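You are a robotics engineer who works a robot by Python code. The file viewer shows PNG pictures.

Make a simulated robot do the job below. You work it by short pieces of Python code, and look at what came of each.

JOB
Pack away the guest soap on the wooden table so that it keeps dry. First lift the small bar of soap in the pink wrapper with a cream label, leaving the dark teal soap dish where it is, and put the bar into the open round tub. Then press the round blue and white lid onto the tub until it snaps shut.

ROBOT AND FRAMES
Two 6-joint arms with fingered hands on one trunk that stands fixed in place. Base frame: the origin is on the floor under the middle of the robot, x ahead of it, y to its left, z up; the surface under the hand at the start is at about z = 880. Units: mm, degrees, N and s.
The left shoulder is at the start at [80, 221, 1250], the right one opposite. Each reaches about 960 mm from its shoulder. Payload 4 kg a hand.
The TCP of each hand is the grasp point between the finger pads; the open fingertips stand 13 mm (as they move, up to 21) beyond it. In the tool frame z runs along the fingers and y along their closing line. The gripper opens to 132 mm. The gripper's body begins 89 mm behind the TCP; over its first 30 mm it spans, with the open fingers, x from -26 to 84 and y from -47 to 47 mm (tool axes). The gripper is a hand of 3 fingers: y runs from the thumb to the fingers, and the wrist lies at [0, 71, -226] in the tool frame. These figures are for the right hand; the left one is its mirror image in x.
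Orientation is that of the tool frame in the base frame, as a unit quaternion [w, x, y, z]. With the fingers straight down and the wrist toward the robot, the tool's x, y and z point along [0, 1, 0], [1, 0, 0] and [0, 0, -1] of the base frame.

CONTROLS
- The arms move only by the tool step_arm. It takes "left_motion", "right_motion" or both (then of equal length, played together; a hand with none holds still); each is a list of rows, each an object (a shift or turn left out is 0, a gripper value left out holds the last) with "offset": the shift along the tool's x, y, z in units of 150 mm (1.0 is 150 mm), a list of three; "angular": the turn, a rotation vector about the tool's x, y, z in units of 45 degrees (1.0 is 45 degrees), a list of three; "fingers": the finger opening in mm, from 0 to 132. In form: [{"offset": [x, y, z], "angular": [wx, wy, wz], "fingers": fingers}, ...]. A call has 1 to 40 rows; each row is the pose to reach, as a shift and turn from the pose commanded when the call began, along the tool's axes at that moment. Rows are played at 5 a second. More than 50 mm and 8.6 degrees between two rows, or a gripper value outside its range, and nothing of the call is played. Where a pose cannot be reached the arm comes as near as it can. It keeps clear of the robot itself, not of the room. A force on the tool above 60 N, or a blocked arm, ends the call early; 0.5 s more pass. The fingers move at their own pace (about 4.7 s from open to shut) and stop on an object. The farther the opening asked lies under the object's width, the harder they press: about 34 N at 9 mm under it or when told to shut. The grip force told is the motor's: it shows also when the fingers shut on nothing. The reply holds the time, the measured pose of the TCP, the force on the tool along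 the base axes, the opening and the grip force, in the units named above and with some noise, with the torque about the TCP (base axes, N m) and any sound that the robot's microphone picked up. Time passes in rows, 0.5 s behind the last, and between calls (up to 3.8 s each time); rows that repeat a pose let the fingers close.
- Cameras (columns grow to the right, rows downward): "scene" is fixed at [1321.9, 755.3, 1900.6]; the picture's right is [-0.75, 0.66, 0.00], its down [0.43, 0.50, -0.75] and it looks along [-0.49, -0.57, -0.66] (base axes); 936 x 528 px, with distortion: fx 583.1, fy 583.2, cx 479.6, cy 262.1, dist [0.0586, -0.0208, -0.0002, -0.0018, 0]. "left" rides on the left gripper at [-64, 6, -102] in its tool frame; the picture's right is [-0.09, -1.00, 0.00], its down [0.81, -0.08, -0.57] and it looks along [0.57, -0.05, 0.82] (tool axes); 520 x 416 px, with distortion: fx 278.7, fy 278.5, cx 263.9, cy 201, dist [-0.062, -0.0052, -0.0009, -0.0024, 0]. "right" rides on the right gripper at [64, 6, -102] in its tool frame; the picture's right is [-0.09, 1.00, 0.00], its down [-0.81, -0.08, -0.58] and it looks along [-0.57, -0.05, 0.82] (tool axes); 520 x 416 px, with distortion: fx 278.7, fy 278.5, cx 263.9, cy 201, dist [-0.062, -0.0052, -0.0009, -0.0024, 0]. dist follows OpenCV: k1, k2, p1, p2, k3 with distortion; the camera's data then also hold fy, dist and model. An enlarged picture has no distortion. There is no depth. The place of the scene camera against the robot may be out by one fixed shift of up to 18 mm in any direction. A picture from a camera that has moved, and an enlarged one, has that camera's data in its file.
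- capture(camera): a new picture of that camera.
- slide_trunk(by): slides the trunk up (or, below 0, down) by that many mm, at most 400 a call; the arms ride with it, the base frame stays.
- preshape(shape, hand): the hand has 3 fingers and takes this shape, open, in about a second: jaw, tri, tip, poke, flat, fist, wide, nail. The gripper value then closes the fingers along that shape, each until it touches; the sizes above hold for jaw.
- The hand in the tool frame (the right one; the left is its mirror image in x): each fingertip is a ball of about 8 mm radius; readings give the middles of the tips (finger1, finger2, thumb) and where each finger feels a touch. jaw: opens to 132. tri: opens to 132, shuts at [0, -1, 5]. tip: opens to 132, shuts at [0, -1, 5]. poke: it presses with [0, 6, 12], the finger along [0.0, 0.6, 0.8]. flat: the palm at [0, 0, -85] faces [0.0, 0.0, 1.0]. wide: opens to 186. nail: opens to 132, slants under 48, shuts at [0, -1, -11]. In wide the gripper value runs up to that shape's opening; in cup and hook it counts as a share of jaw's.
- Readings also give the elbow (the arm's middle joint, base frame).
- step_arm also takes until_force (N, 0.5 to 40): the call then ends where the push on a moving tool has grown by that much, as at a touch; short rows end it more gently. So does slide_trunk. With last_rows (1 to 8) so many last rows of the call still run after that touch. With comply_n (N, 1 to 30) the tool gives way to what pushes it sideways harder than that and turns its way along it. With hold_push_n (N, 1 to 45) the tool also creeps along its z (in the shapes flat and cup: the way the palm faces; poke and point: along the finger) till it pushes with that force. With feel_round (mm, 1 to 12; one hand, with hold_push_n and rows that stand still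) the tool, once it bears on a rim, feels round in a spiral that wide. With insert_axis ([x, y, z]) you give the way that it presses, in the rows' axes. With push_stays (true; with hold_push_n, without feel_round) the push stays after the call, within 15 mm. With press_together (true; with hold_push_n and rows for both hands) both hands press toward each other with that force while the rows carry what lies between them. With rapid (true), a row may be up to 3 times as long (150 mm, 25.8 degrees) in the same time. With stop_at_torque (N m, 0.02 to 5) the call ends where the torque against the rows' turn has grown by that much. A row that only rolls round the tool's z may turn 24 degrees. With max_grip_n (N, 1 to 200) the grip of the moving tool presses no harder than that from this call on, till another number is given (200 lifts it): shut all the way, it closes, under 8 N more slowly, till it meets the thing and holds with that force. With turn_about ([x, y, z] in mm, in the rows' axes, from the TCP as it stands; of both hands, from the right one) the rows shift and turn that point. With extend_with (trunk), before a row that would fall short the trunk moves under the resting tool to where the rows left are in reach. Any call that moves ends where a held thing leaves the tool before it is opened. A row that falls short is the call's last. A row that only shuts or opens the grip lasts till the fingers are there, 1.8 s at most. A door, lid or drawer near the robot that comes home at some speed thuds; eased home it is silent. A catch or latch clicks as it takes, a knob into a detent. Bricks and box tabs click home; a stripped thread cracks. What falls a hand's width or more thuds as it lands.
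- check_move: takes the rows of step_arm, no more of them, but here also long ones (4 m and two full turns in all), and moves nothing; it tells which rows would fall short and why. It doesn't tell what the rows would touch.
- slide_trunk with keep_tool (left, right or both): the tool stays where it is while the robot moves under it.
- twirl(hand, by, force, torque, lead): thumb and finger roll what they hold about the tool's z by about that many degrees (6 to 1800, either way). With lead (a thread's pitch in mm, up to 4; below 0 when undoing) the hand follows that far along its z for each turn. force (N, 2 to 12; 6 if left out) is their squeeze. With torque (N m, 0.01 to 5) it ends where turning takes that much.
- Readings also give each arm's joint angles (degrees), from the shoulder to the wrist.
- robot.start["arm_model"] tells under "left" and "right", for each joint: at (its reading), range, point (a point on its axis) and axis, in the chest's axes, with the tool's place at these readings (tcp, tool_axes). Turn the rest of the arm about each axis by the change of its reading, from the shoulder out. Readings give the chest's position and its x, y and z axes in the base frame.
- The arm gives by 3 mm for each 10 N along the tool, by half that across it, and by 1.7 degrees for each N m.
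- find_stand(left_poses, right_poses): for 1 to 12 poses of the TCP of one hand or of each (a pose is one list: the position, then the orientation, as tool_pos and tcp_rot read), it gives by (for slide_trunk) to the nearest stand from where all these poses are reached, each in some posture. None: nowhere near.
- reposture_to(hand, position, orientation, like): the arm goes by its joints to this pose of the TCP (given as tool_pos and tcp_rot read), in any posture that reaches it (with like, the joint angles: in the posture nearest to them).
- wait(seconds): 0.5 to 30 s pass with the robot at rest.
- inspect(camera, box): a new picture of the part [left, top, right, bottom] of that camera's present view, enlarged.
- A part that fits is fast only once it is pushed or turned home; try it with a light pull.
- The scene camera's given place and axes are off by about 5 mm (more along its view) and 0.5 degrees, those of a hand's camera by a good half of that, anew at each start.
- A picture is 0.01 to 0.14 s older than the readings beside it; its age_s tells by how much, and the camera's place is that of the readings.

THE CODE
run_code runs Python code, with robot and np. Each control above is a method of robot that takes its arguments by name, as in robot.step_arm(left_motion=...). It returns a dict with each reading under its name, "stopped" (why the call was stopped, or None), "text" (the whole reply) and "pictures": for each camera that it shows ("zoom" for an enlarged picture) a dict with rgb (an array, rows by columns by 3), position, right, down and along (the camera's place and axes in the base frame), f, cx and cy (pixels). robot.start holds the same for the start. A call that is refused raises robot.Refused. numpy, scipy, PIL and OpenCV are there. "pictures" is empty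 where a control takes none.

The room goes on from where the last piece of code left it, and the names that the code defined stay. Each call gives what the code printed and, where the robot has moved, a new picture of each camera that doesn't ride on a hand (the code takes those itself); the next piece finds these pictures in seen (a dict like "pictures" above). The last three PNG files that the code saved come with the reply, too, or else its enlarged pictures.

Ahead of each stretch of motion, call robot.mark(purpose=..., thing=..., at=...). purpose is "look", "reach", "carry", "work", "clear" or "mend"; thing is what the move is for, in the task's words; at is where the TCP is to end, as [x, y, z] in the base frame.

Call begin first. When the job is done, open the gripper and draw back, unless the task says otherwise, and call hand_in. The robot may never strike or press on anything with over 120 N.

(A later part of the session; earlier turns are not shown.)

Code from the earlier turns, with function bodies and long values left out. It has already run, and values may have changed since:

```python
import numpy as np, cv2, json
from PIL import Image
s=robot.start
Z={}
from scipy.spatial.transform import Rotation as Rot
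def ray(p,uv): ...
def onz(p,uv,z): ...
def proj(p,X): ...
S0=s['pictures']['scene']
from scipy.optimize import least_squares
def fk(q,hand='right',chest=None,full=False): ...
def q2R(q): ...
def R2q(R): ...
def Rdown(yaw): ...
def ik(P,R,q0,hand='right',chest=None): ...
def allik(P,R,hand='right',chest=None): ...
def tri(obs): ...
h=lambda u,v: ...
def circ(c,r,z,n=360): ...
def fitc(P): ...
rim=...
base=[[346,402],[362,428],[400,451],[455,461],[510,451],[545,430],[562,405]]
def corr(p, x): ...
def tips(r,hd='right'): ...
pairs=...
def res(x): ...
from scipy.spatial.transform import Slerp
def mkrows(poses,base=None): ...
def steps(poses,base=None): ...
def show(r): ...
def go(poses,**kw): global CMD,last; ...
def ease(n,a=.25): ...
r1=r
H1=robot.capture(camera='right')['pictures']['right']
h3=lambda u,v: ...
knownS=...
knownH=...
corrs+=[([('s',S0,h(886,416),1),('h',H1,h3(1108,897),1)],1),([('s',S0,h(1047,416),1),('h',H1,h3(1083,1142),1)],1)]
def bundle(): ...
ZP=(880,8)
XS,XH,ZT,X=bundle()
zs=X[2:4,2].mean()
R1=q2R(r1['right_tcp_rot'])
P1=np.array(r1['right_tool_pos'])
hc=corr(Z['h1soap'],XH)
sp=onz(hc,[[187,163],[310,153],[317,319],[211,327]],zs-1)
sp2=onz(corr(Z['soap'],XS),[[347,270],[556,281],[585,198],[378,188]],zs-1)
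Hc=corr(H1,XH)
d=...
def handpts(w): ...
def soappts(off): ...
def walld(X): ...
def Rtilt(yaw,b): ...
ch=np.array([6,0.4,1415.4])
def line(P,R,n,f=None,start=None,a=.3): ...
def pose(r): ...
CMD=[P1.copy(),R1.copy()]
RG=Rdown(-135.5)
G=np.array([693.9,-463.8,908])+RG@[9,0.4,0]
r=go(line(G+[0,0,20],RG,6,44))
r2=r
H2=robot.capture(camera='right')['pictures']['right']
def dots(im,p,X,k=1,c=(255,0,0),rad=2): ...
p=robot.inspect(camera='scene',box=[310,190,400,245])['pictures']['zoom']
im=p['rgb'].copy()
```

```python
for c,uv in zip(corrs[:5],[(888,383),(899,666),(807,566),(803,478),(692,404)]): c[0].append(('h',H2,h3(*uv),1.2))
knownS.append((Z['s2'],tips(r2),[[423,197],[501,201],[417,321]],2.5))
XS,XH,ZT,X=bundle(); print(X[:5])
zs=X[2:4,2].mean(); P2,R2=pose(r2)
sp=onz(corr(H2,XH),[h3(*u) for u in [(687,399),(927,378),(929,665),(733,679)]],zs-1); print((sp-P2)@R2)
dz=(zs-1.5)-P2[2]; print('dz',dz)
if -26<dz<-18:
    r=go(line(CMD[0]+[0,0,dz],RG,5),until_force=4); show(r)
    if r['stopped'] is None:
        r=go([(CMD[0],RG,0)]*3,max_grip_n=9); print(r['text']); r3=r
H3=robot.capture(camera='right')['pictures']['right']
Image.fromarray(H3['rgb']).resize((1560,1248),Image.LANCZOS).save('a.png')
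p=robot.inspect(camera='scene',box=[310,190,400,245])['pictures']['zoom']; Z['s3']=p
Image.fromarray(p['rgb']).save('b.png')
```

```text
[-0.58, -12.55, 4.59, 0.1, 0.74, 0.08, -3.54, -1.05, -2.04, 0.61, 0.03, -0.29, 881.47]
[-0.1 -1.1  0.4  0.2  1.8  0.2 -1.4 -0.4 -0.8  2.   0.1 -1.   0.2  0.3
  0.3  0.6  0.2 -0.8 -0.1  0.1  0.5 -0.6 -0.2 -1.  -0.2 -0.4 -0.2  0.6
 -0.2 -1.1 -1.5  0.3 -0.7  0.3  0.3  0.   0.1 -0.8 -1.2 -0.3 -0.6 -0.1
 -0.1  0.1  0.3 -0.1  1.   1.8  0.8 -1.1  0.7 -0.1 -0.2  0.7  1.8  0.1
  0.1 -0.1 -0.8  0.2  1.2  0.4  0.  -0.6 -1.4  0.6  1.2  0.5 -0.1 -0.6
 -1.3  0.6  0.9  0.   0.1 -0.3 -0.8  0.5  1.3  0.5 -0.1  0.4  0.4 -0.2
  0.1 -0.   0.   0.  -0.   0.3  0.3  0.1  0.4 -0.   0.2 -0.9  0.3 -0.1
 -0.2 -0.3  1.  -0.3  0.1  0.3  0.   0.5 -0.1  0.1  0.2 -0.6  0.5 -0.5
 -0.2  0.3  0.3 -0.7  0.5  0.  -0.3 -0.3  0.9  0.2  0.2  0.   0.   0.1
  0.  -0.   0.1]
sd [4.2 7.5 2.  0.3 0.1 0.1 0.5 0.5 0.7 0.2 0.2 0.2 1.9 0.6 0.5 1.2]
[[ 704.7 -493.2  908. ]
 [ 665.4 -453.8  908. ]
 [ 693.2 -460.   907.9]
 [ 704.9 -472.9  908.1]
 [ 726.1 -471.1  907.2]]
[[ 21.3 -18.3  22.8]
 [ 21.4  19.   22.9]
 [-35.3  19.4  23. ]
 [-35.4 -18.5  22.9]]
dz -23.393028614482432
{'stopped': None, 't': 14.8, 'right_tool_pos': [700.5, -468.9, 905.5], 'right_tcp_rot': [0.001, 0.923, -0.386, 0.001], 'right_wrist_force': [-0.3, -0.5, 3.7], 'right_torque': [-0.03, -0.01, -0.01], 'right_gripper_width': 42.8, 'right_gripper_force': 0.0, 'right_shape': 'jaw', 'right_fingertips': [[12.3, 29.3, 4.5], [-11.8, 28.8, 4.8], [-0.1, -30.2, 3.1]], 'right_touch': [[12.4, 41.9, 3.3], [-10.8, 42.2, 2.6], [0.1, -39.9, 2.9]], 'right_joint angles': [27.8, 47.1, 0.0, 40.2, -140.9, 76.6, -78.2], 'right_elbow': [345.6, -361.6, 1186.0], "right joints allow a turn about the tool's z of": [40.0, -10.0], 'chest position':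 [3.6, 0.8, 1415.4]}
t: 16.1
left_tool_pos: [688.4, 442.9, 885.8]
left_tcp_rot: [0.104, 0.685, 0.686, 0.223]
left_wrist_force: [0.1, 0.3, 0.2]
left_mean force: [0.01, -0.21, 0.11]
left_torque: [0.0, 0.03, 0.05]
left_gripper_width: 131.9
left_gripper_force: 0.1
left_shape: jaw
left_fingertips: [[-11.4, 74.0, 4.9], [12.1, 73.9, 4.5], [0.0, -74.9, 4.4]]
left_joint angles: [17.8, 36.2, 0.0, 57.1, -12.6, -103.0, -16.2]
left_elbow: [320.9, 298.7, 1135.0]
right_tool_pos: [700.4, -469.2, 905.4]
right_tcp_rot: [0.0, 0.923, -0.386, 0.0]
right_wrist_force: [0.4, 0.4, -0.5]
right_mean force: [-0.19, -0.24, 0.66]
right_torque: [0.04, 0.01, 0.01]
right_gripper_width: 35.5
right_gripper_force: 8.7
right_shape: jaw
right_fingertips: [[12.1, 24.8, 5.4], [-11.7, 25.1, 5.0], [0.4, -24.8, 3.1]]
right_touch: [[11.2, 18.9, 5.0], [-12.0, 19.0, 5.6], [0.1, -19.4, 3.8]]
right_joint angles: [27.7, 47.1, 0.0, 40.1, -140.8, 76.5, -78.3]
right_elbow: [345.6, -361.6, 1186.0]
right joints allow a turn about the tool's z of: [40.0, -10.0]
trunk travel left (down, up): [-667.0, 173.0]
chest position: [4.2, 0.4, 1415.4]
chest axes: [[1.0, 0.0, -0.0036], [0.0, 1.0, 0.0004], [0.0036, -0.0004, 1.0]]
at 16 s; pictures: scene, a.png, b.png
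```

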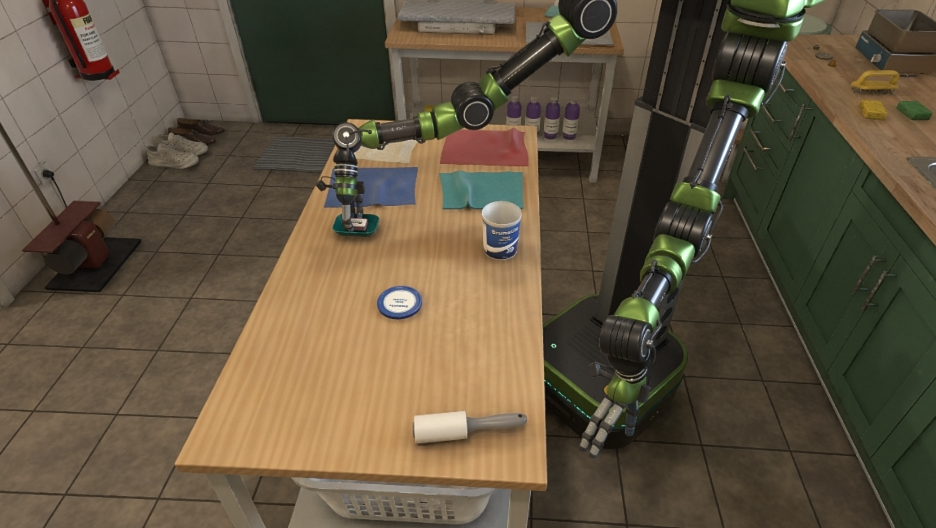

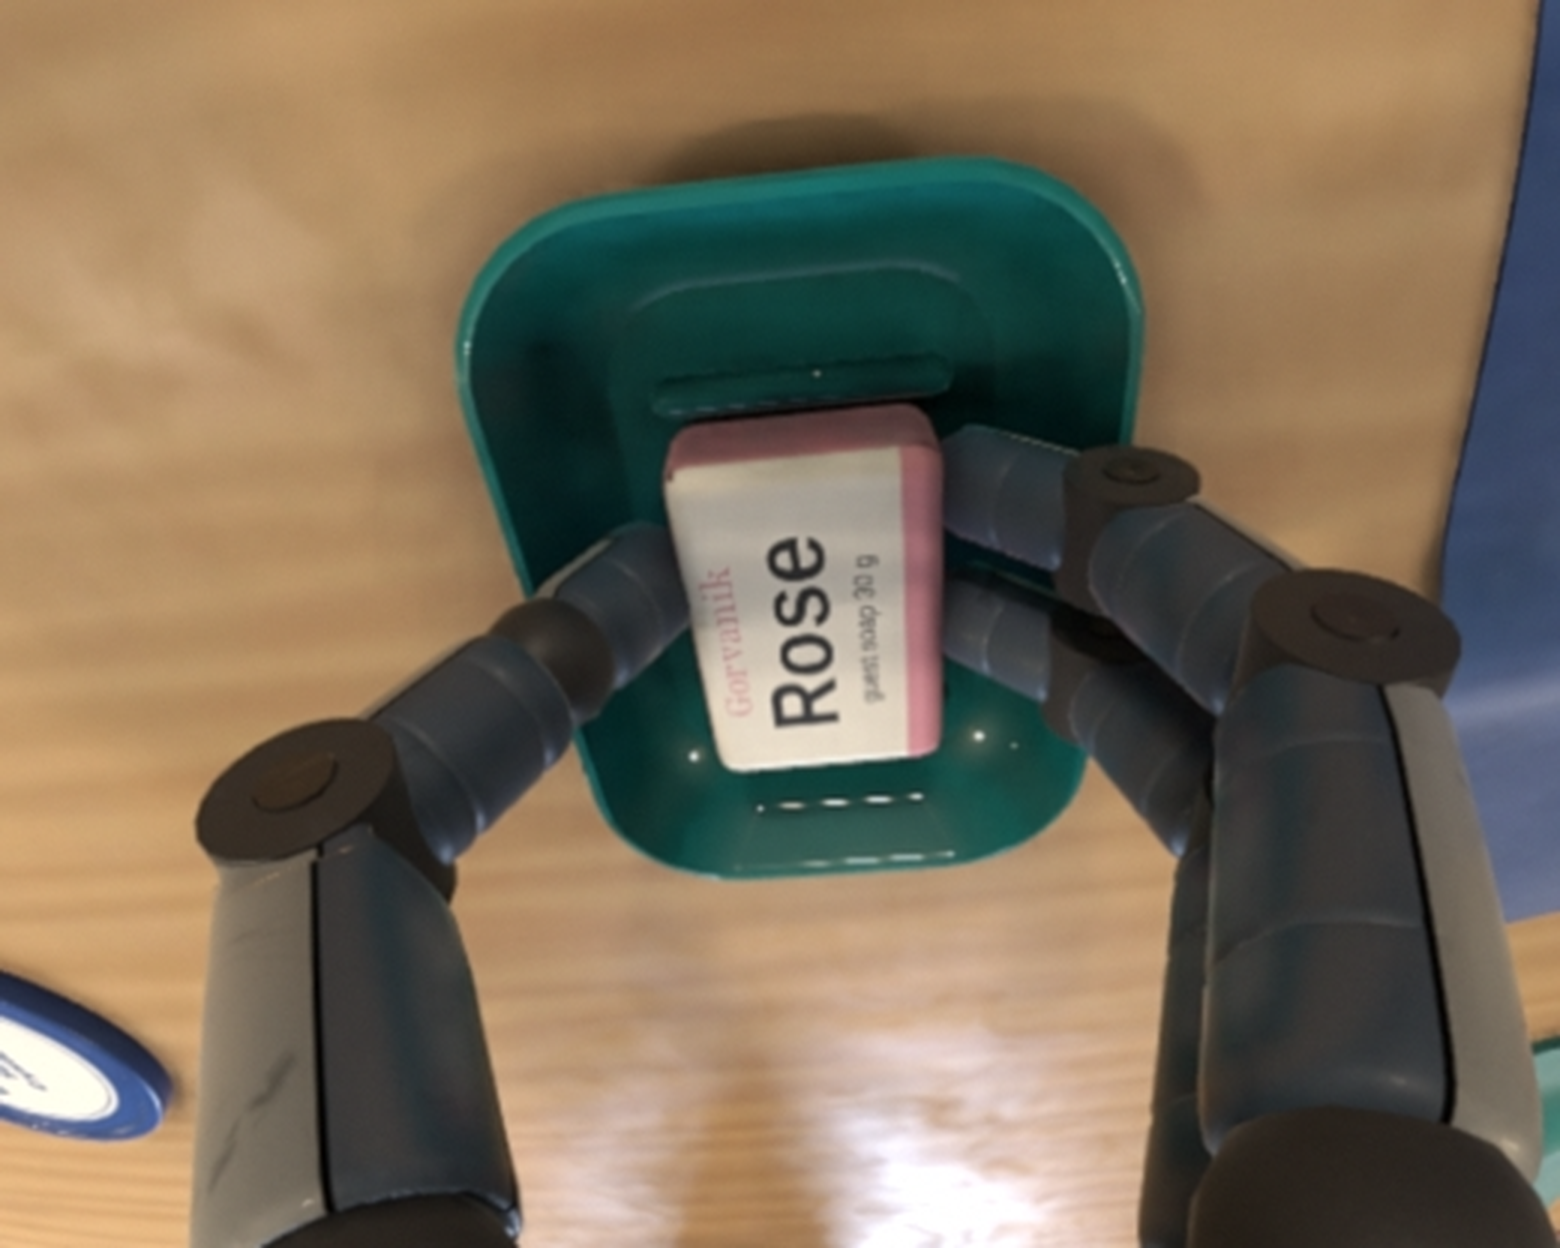

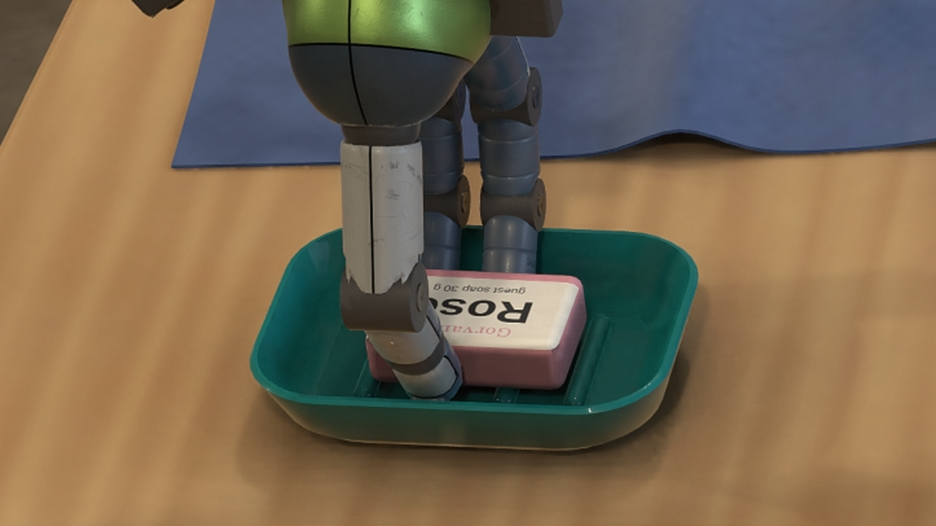

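```python
def bez(ctrl,R,n,f=None,rot=(0,1),a=.3):
    C=np.array([CMD[0]]+[np.array(c,float) for c in ctrl]); from math import comb
    m=len(C)-1; t=np.linspace(0,1,1001); B=sum(comb(m,i)*(t**i*(1-t)**(m-i))[:,None]*C[i] for i in range(m+1))
    L=np.r_[0,np.cumsum(np.linalg.norm(np.diff(B,axis=0),axis=1))]; L/=L[-1]
    sl=Slerp([0,1],Rot.from_matrix([CMD[1],R])); out=[]
    for i,u in enumerate(ease(n,a)):
        v=np.clip((u-rot[0])/(rot[1]-rot[0]),0,1); v=v*v*(3-2*v)
        out.append((np.array([np.interp(u,L,B[:,k]) for k in range(3)]),sl(v).as_matrix(),f(u,i) if callable(f) else f))
    return out
print('base',fitc(onz(corr(Z['tub'],XS),base,ZT)))
TUB=np.r_[fitc(onz(corr(Z['tub'],XS),base,ZT))[0][:2],ZT+125]
RT=Rtilt(-108,25); HOV=TUB+Rdown(-108)@[8,-3,0]+[0,0,48]
for dz in(0,-50,25): print(ik(HOV+[0,0,dz],RT,[-7,0,0,125,-155,90,-30],chest=ch))
path=bez([CMD[0]+[0,0,190],HOV+[60,-90,25],HOV],RT,20,rot=(.12,.95))
st=steps(path).max(0); print(st); c=robot.check_move(right_motion=mkrows(path))['text']; print(c)
print(np.array([p[0] for p in path]))
if 'every row' in c and st[0]<50 and st[1]<8.6:
    robot.mark(purpose='carry',thing='bar of soap into the open round tub',at=(HOV-[0,0,52]).tolist())
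    r=go(path); show(r); r4=r
    H4=robot.capture(camera='right')['pictures']['right']
    im=np.array(Image.fromarray(H4['rgb']).resize((1560,1248),Image.LANCZOS)); dots(im,corr(H4,XH),circ(TUB,51.7,TUB[2],72),3); Image.fromarray(im).save('a.png')
    p=robot.inspect(camera='scene',box=[430,150,570,270])['pictures']['zoom']; Z['s4']=p
    im=p['rgb'].copy(); dots(im,corr(p,XS),tips(r)); Image.fromarray(im).save('b.png')
```

```text
base (array([ 447.6, -131.8,   45.8]), np.float64(0.3691240610915898))
(array([ -11.1,   -5.4,    0. ,  141.6, -156.1,   95. ,  -58.9]), np.float64(3.6848728735658506e-13))
(array([ -11.1,  -10.8,    0. ,  136.6, -156.1,   85.5,  -63.1]), np.float64(3.023672334613865e-13))
(array([ -11.1,   -2.1,    0. ,  143.7, -155.8,  100. ,  -56.7]), np.float64(6.149921794482443e-13))
[32.1  4.3]
every row is in reach
right fingertips at the last pose, as now bent (base frame): [[461.0, -159.0, 1055.0], [441.0, -152.0, 1045.0], [466.0, -107.0, 1052.0]]
[[ 699.9 -470.5  908.8]
 [ 699.4 -469.8  921.1]
 [ 697.5 -467.2  940.3]
 [ 692.6 -460.5  964.3]
 [ 683.4 -448.   989.5]
 [ 670.1 -430.  1011.9]
 [ 654.3 -408.4 1029.7]
 [ 637.1 -384.9 1043.1]
 [ 619.1 -360.2 1053. ]
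 [ 600.6 -334.9 1060.1]
 [ 582.  -309.2 1064.9]
 [ 563.2 -283.3 1067.8]
 [ 544.4 -257.2 1069. ]
 [ 525.7 -231.1 1068.7]
 [ 507.3 -205.3 1067.1]
 [ 490.3 -181.2 1064.4]
 [ 475.9 -160.6 1061.1]
 [ 465.1 -144.7 1057.8]
 [ 458.4 -134.8 1055.4]
 [ 456.1 -131.5 1054.5]]
{'stopped': 'stopped in row 14 (right hand): the held thing left the tool; the commanded pose is now the measured one', 't': 19.4, 'right_tool_pos': [541.7, -250.3, 1069.0], 'right_tcp_rot': [0.028, 0.964, -0.203, 0.171], 'right_wrist_force': [-1.0, 0.5, 0.2], 'right_torque': [0.02, 0.01, 0.03], 'right_gripper_width': 9.0, 'right_gripper_force': 0.0, 'right_shape': 'jaw', 'right_fingertips': [[12.3, 13.8, 4.7], [-12.5, 15.0, 6.3], [-0.4, -12.9, 4.5]], 'right_joint angles': [10.5, 10.7, 0.0, 127.2, -143.3, 104.7, -63.7], 'right_elbow': [182.6, -241.8, 1053.6], "right joints allow a turn about the tool's z of": [40.0, -10.0], 'chest position': [3.8, 0.1, 1415.2]}
at 20 s; pictures: scene, a.png, b.png
```

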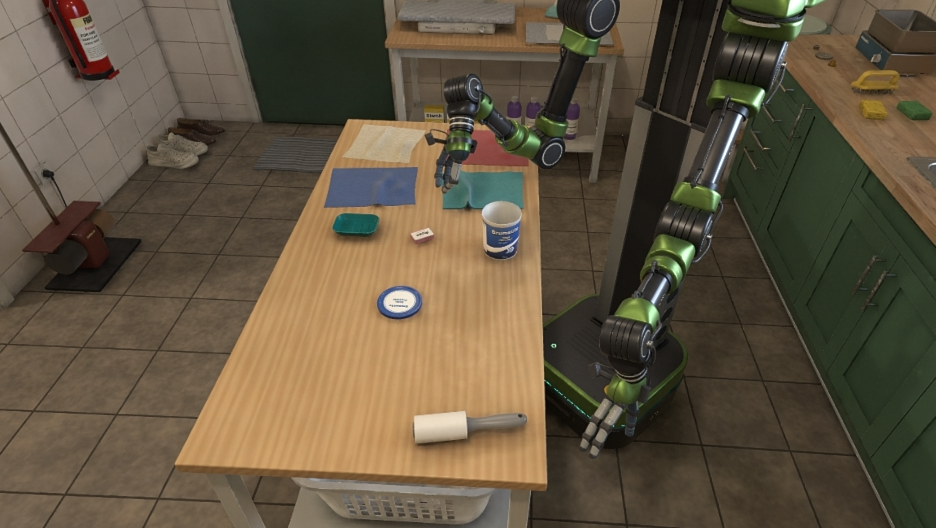

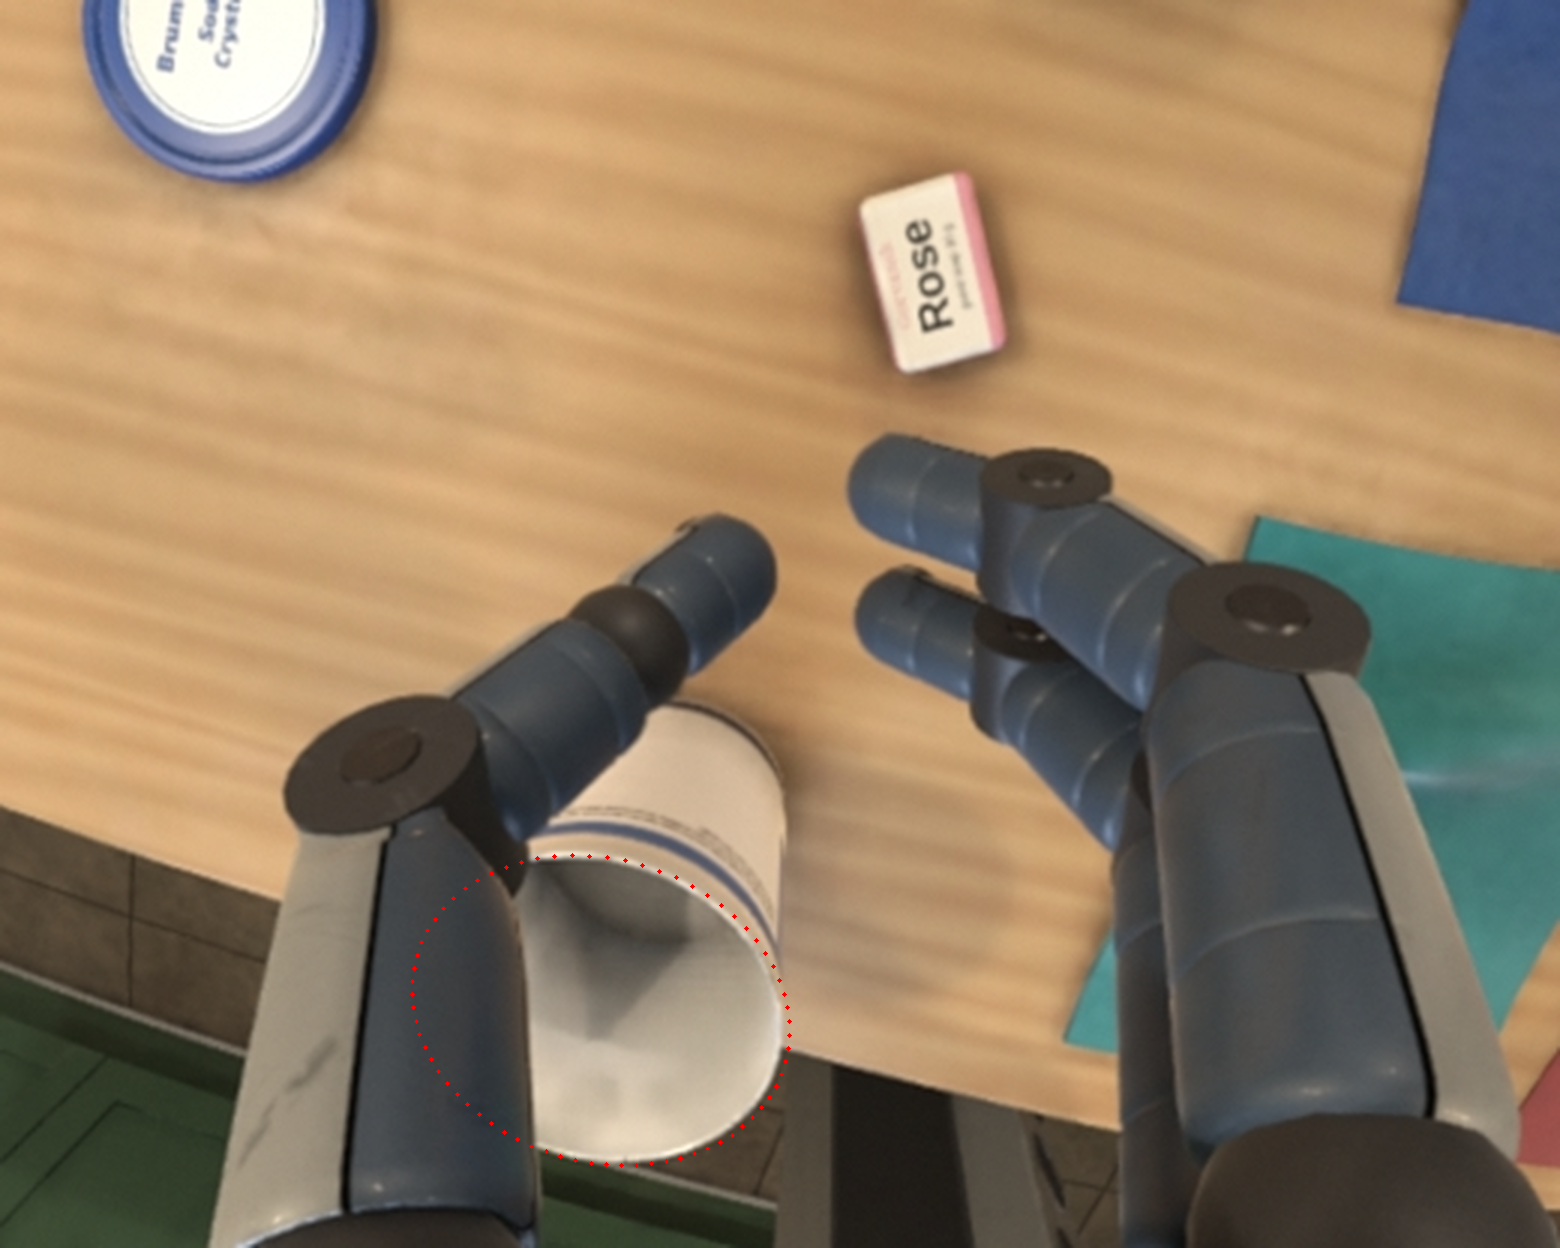

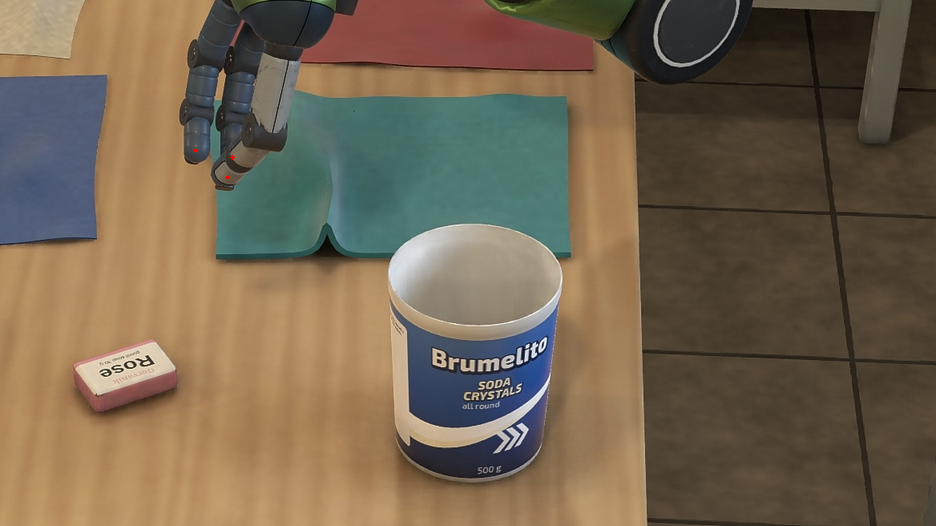

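```python
print(r4['text'])
Z['h4soap']=robot.inspect(camera='right',box=[260,50,360,130])['pictures']['zoom']
Image.fromarray(Z['h4soap']['rgb']).resize((1040,832),Image.LANCZOS).save('a.png'); print(Z['h4soap']['rgb'].shape)
Z['s4soap']=robot.inspect(camera='scene',box=[386,215,458,256])['pictures']['zoom']
Image.fromarray(Z['s4soap']['rgb']).save('b.png')
Z['h4lid']=robot.inspect(camera='right',box=[20,0,135,92])['pictures']['zoom']
Image.fromarray(Z['h4lid']['rgb']).resize((1040,2*Z['h4lid']['rgb'].shape[0]),Image.LANCZOS).save('c.png'); print(Z['h4lid']['rgb'].shape)
```

```text
t: 19.4
left_tool_pos: [688.4, 443.5, 885.3]
left_tcp_rot: [0.104, 0.685, 0.686, 0.222]
left_wrist_force: [-0.5, -0.1, 0.0]
left_torque: [-0.02, 0.03, 0.01]
left_gripper_width: 131.9
left_gripper_force: 0.0
left_shape: jaw
left_fingertips: [[-11.4, 74.0, 4.9], [12.1, 73.9, 4.5], [0.0, -74.9, 4.4]]
left_joint angles: [17.8, 36.4, 0.0, 56.7, -12.6, -102.8, -16.2]
left_elbow: [319.4, 295.3, 1135.0]
right_tool_pos: [541.7, -250.3, 1069.0]
right_tcp_rot: [0.028, 0.964, -0.203, 0.171]
right_wrist_force: [-1.0, 0.5, 0.2]
right_torque: [0.02, 0.01, 0.03]
right_gripper_width: 9.0
right_gripper_force: 0.0
right_shape: jaw
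right_fingertips: [[12.3, 13.8, 4.7], [-12.5, 15.0, 6.3], [-0.4, -12.9, 4.5]]
right_joint angles: [10.5, 10.7, 0.0, 127.2, -143.3, 104.7, -63.7]
right_elbow: [182.6, -241.8, 1053.6]
right joints allow a turn about the tool's z of: [40.0, -10.0]
trunk travel left (down, up): [-668.0, 172.0]
chest position: [3.8, 0.1, 1415.2]
chest axes: [[1.0, 0.0, -0.0028], [0.0, 1.0, -0.0004], [0.0028, 0.0004, 1.0]]
heard: thud
stopped in row 14 (right hand): the held thing left the tool; the commanded pose is now the measured one
(417, 520, 3)
(417, 520, 3)
at 20 s; pictures: a.png, b.png, c.png
```

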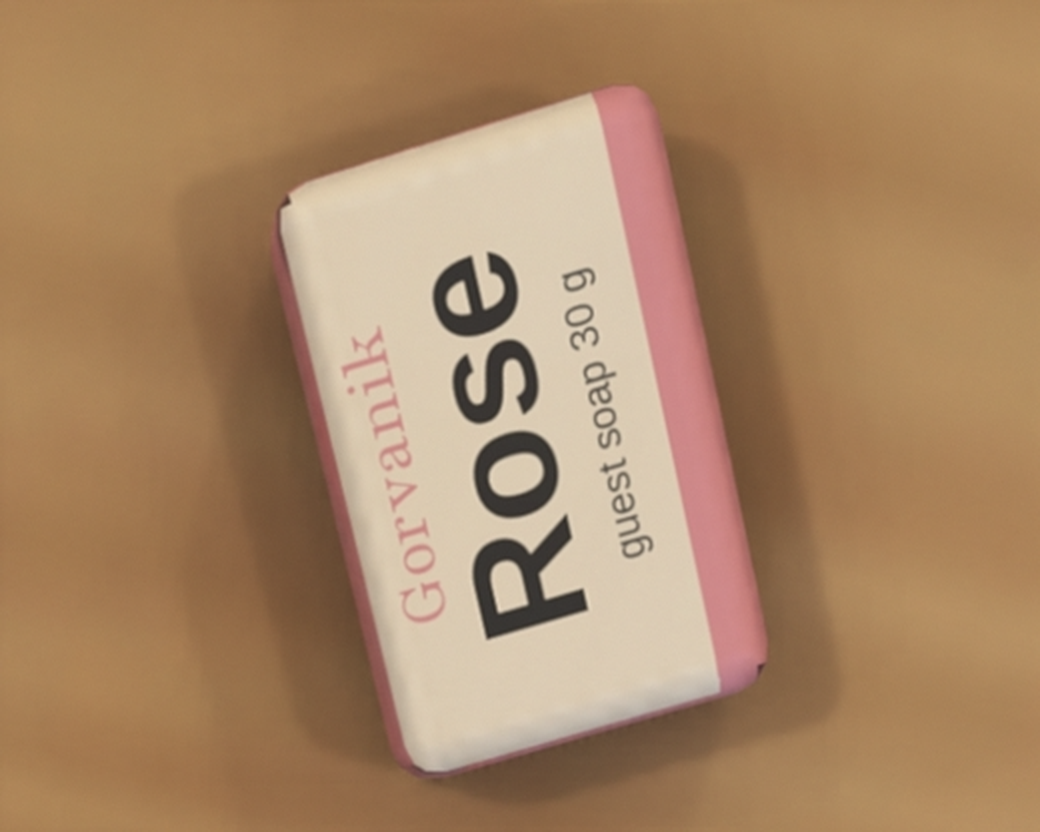

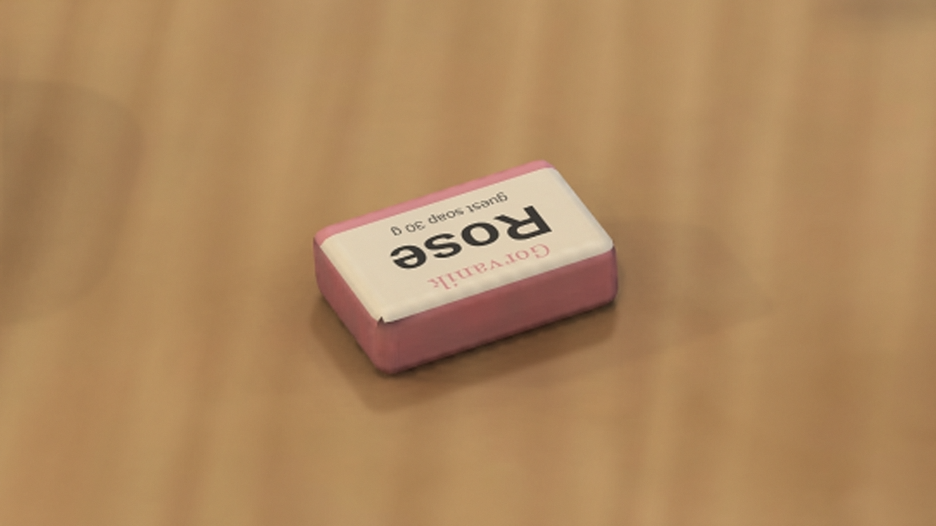

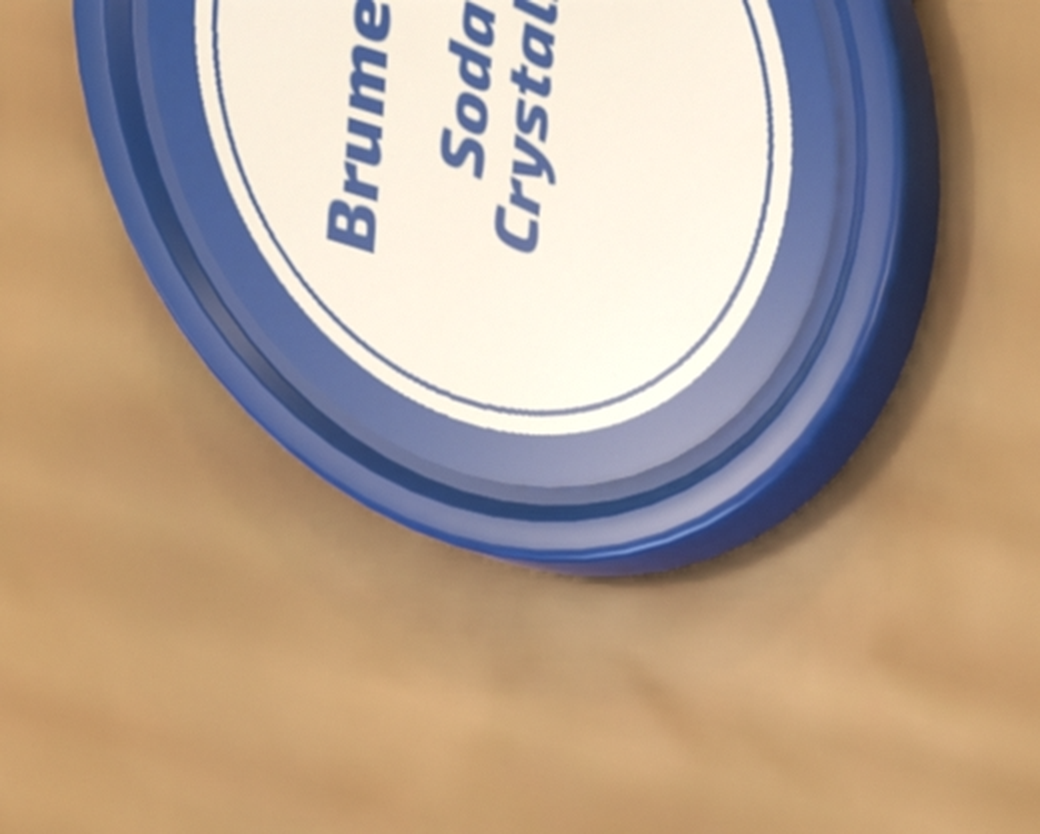

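```python
n0=len(corrs)
corrs+=[([('s',Z['s4soap'],a,2.5),('h',Z['h4soap'],h(*b),4)],None) for a,b in [((484,235),(515,474)),((552,228),(487,638)),((411,258),(475,296)),((319,246),(592,94))]]
corrs+=[([('s',Z['lid'],a,2.5),('h',Z['h4lid'],h(*b),4)],None) for a,b in [((545,319),(328,244)),((471,263),(468,111))]]
corrs+=[([('s',Z['s4'],a,2),('h',H4,h3(*b),1)],1) for a,b in [((216,259),(1257,516)),((571,256),(1065,1042)),((97,238),(1397,302))]]
knownS.append((Z['s4'],tips(r4)[[0,2]],[[196,151],[226,174]],2))
XS,XH,ZT,X=bundle(); print(X[n0:])
zs=X[n0:n0+3,2].mean()
sp=onz(corr(Z['h4soap'],XH),[h(*u) for u in [(274,197),(647,75),(772,671),(412,782)]],zs-1); print(sp,sp.mean(0))
d=(sp[0]-sp[3])+(sp[1]-sp[2]); ang=np.degrees(np.arctan2(d[1],d[0])); print('long axis',ang,np.linalg.norm(d)/2)
for z in [880,882,884]: print(z,((onz(corr(Z['s4soap'],XS),[[500,340]],z)-sp.mean(0))@Rdown(ang-90)))
print('base',fitc(onz(corr(Z['tub'],XS),base,ZT)))
rim4=[h3(*u) for u in [(535,860),(590,855),(660,872),(720,909),(765,965),(786,1030),(770,1090),(720,1140),(660,1161),(600,1163),(540,1148)]]
for z in [1003,1006,1009]: print(z,fitc(onz(corr(Z['tub'],XS),rim,z)),fitc(onz(corr(H4,XH),rim4,z)))
```

```text
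[2.09, -8.59, 5.22, 0.24, 0.65, 0.05, -3.56, -1.0, -2.25, 0.69, 0.02, 0.02, 881.53]
[ 0.2 -0.8  0.5  0.6  1.6  0.1 -1.4 -0.4 -0.9  2.3  0.1  0.1  0.2 -0.1
  0.3  0.2  0.1 -1.  -0.  -0.1  0.3 -0.7 -0.4 -1.1 -0.2 -0.3 -0.4  0.6
 -0.3 -1.2 -1.8  0.3 -0.8  0.3  0.2 -0.1 -0.1 -0.7 -0.6  0.3  1.  -1.1
 -1.3 -0.4 -0.7 -0.   0.6 -0.3 -0.1 -0.3  0.6  2.   1.5 -1.2  0.7 -0.2
 -0.2  1.   1.5  0.1  0.2 -0.2 -0.7  0.3  1.1  0.3  0.1 -0.6 -1.1  0.8
  1.1  0.5 -0.  -0.7 -1.1  0.8  0.8 -0.2  0.2 -0.4 -0.5  0.7  1.1  0.9
  0.   0.7  0.8 -0.3  0.2  0.1  0.1  0.2 -0.   0.3  0.2  0.2  0.4 -0.1
  0.4 -0.6  0.4  0.  -0.2 -0.2  1.2 -0.3  0.2  0.3 -0.1  0.8 -0.2  0.1
  0.3 -0.4  0.6 -0.4 -0.   0.3  0.5 -0.7  0.6  0.1 -0.3 -0.2  1.1  0.2
  0.2  0.1  0.   0.5  0.2  0.   0.1 -0.3 -0.  -0.1  0.5  0.1  0.   0.
 -0.1 -0.  -0.  -0.   0.   0.5  0.1  0.2 -0.6  0.5  0.1  0.2 -0.9  0.4
  0.1  0.2 -0.6  0.1 -0.2 -0.1 -0.1 -0.1  0.   0.   0.  -0.   0.  -0.5
 -0.1 -0.1  0.3  0. ]
sd [3.5 6.3 1.8 0.2 0.1 0.1 0.5 0.5 0.7 0.1 0.1 0.2 1.5 0.6 0.5 1.2]
[[ 576.8 -307.8  899.3]
 [ 564.7 -298.8  900.3]
 [ 593.4 -311.8  899.1]
 [ 604.4 -330.   897.3]
 [ 775.6 -111.3  889.3]
 [ 777.7 -137.5  889.3]
 [ 449.7 -380.6  882.4]
 [ 265.5 -224.1  882.6]
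 [ 496.6 -453.8  882.5]]
[[ 610.6 -299.   898.6]
 [ 602.9 -334.6  898.6]
 [ 548.3 -322.2  898.6]
 [ 555.9 -286.2  898.6]] [ 579.4 -310.5  898.6]
long axis -12.981362969308783 56.0703382579186
880 [[ -0.3 -14.6  18.6]]
882 [[  0.6 -16.9  16.6]]
884 [[  1.6 -19.2  14.6]]
base (array([ 447.6, -131.5,   45.8]), np.float64(0.36328033681851934))
1003 (array([ 444.8, -134.5,   51.8]), np.float64(0.9101807965357906)) (array([ 446.5, -128.5,   52.3]), np.float64(0.8099401989146031))
1006 (array([ 447.7, -131.5,   51.6]), np.float64(0.9071489909956938)) (array([ 448.4, -130.7,   51.4]), np.float64(0.7968603886091188))
1009 (array([ 450.6, -128.6,   51.5]), np.float64(0.9041171849769256)) (array([ 450.3, -132.9,   50.6]), np.float64(0.7837805796483082))
at 20 s; pictures: none, as the robot has not moved
```

```python
TUB=np.array([448.2,-131.0,1006.5])
RG=Rdown(-103); G=np.array([579.4,-310.5,896.5])
path=bez([G+[0,0,110],G+[0,0,60],G],RG,14,f=54,rot=(0,.7))
st=steps(path).max(0); print(st); c=robot.check_move(right_motion=mkrows(path))['text']; print(c)
if 'every row' in c and st[0]<50 and st[1]<8.6:
    robot.mark(purpose='mend',thing='pick up the fallen bar of soap',at=G.tolist())
    path=bez([G+[0,0,110],G+[0,0,60],G+[0,0,8]],RG,14,f=54,rot=(0,.7))
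    r=go(path); show(r); r5=r
    H5=robot.capture(camera='right')['pictures']['right']
    im=np.array(Image.fromarray(H5['rgb']).resize((1560,1248),Image.LANCZOS)); dots(im,corr(H5,XH),sp,3); Image.fromarray(im).save('a.png')
    p=robot.inspect(camera='scene',box=[380,205,470,256])['pictures']['zoom']; Z['s5']=p
    im=p['rgb'].copy(); dots(im,corr(p,XS),tips(r)); Image.fromarray(im).save('b.png')
```

```text
[17.8  4.4]
every row is in reach
right fingertips at the last pose, as now bent (base frame): [[589.0, -325.0, 892.0], [565.0, -319.0, 892.0], [582.0, -300.0, 893.0]]
{'stopped': None, 't': 22.9, 'right_tool_pos': [579.3, -309.8, 904.5], 'right_tcp_rot': [0.0, 0.993, -0.114, -0.001], 'right_wrist_force': [-0.9, -0.9, -0.7], 'right_torque': [-0.01, 0.0, -0.01], 'right_gripper_width': 53.9, 'right_gripper_force': 0.1, 'right_shape': 'jaw', 'right_fingertips': [[12.2, 35.5, 5.1], [-12.0, 35.2, 4.8], [-0.3, -35.7, 4.1]], 'right_joint angles': [18.1, 20.5, 0.0, 85.2, -138.5, 105.1, -83.6], 'right_elbow': [235.7, -273.1, 1079.9], "right joints allow a turn about the tool's z of": [60.0, -10.0], 'chest position': [4.4, 0.5, 1414.5]}
at 23 s; pictures: scene, a.png, b.png
```

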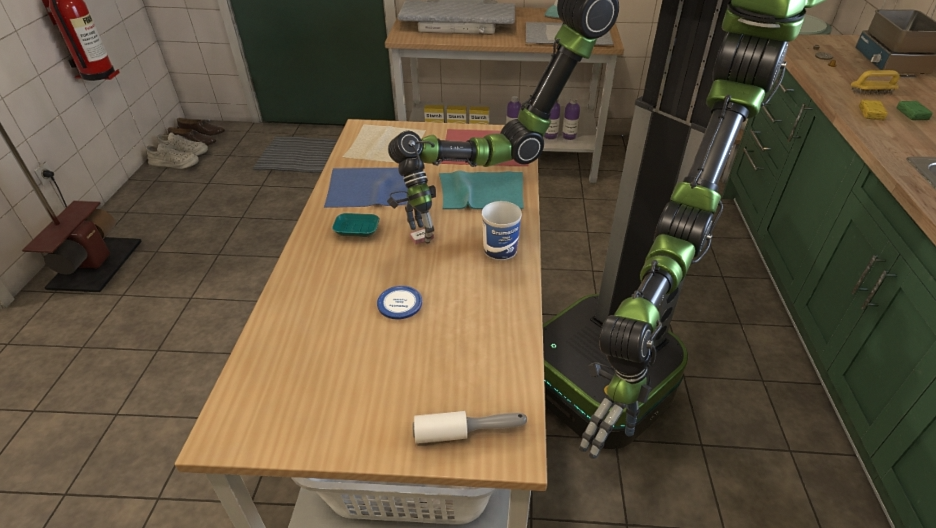

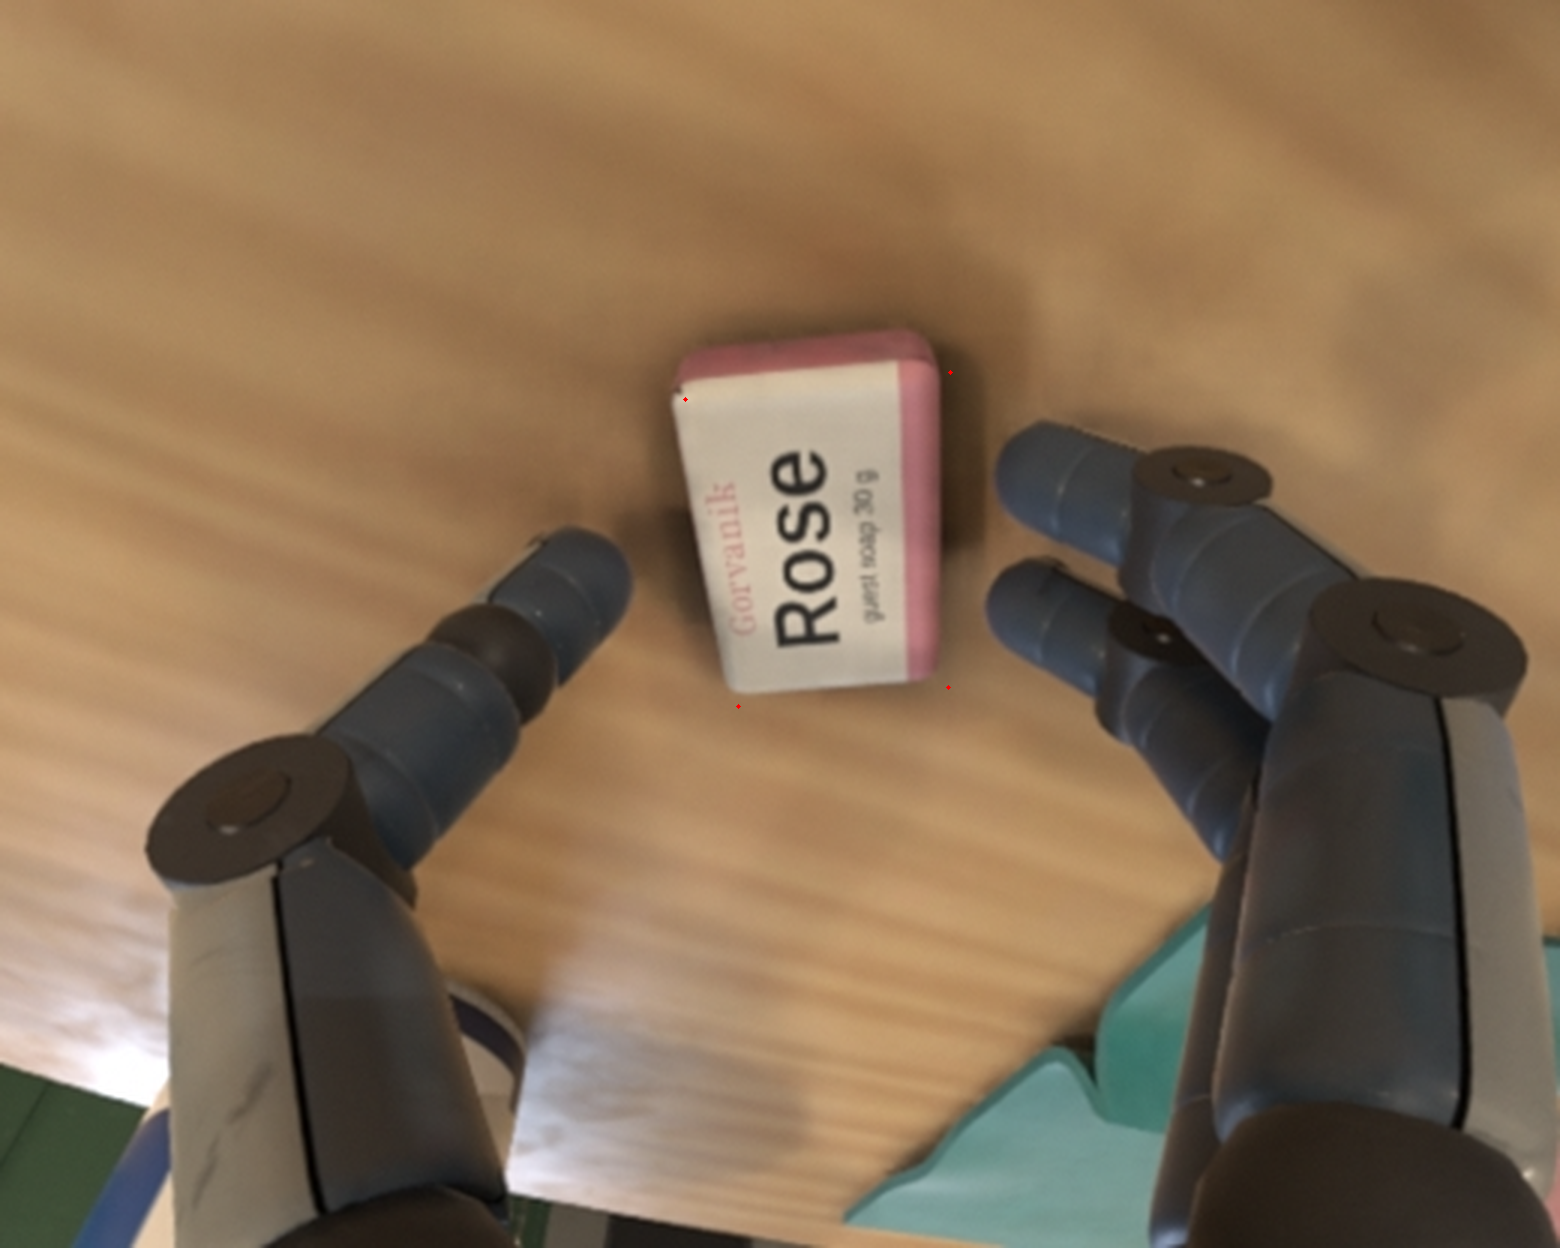

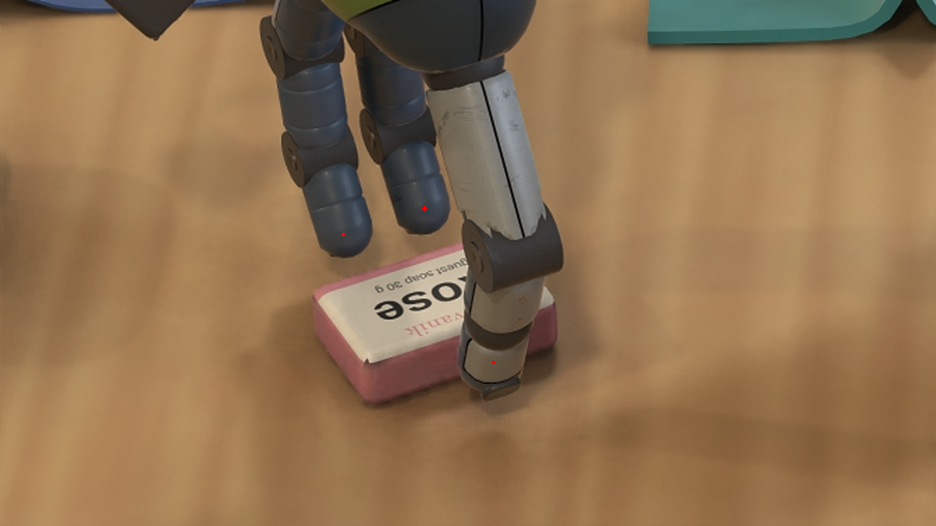

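```python
def brief(r): print({k.replace('right_',''):r[k] for k in ['stopped','t','right_tool_pos','right_wrist_force','right_mean force','right_torque','right_gripper_width','right_gripper_force','right_fingertips','right_touch','heard'] if k in r})
r=go(line(G+[0,0.8,-0.8],RG,3,46),until_force=2); brief(r)
if r['stopped'] is None:
    r=go([(CMD[0],RG,0)]*3,max_grip_n=14); brief(r)
    Ha=robot.capture(camera='right')['pictures']['right']
    r=go(line(CMD[0]+[0,0,12],RG,5)); brief(r)
    Hb=robot.capture(camera='right')['pictures']['right']
    r=robot.wait(seconds=1.5); brief(r)
    Hc_=robot.capture(camera='right')['pictures']['right']
    Image.fromarray(np.hstack([x['rgb'][100:280,170:370] for x in (Ha,Hb,Hc_)])).resize((1800,540),Image.LANCZOS).save('a.png')
    p=robot.inspect(camera='scene',box=[380,205,470,256])['pictures']['zoom']; Image.fromarray(p['rgb']).save('b.png')
```

```text
{'stopped': None, 't': 24.2, 'tool_pos': [580.1, -309.7, 897.3], 'wrist_force': [0.3, -0.3, -0.8], 'torque': [0.01, -0.02, 0.03], 'gripper_width': 45.8, 'gripper_force': 0.1, 'fingertips': [[12.2, 30.6, 5.0], [-11.8, 30.8, 4.7], [-0.3, -32.2, 4.5]]}
{'stopped': None, 't': 25.5, 'tool_pos': [579.8, -309.7, 897.1], 'wrist_force': [-0.3, -0.3, 0.7], 'mean force': [0.3, 0.13, 0.29], 'torque': [0.0, -0.01, 0.02], 'gripper_width': 35.2, 'gripper_force': 14.0, 'fingertips': [[11.9, 25.3, 5.5], [-11.9, 24.6, 5.6], [-0.1, -24.0, 3.0]], 'touch': [[10.9, 19.1, 5.0], [-12.1, 19.6, 5.0], [0.0, -18.4, 2.0]]}
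{'stopped': None, 't': 27.1, 'tool_pos': [579.9, -309.4, 907.4], 'wrist_force': [0.1, -0.2, -0.2], 'torque': [0.03, -0.01, 0.0], 'gripper_width': 34.8, 'gripper_force': 13.7, 'fingertips': [[11.9, 25.3, 5.5], [-11.9, 24.6, 5.6], [-0.1, -24.0, 3.0]], 'touch': [[11.8, 19.9, 4.0], [-12.3, 19.3, 4.9], [-0.5, -18.1, 3.5]]}
{'stopped': None, 't': 28.6, 'tool_pos': [579.5, -309.2, 907.4], 'wrist_force': [-0.2, -0.2, -0.7], 'mean force': [-0.01, -0.25, -0.62], 'torque': [0.0, 0.02, 0.03], 'gripper_width': 34.8, 'gripper_force': 14.2, 'fingertips': [[11.9, 25.3, 5.5], [-11.9, 24.6, 5.6], [-0.1, -24.0, 3.0]], 'touch': [[12.1, 20.2, 5.0], [-12.7, 20.0, 4.8], [-1.1, -18.3, 4.0]]}
at 29 s; pictures: scene, a.png, b.png
```

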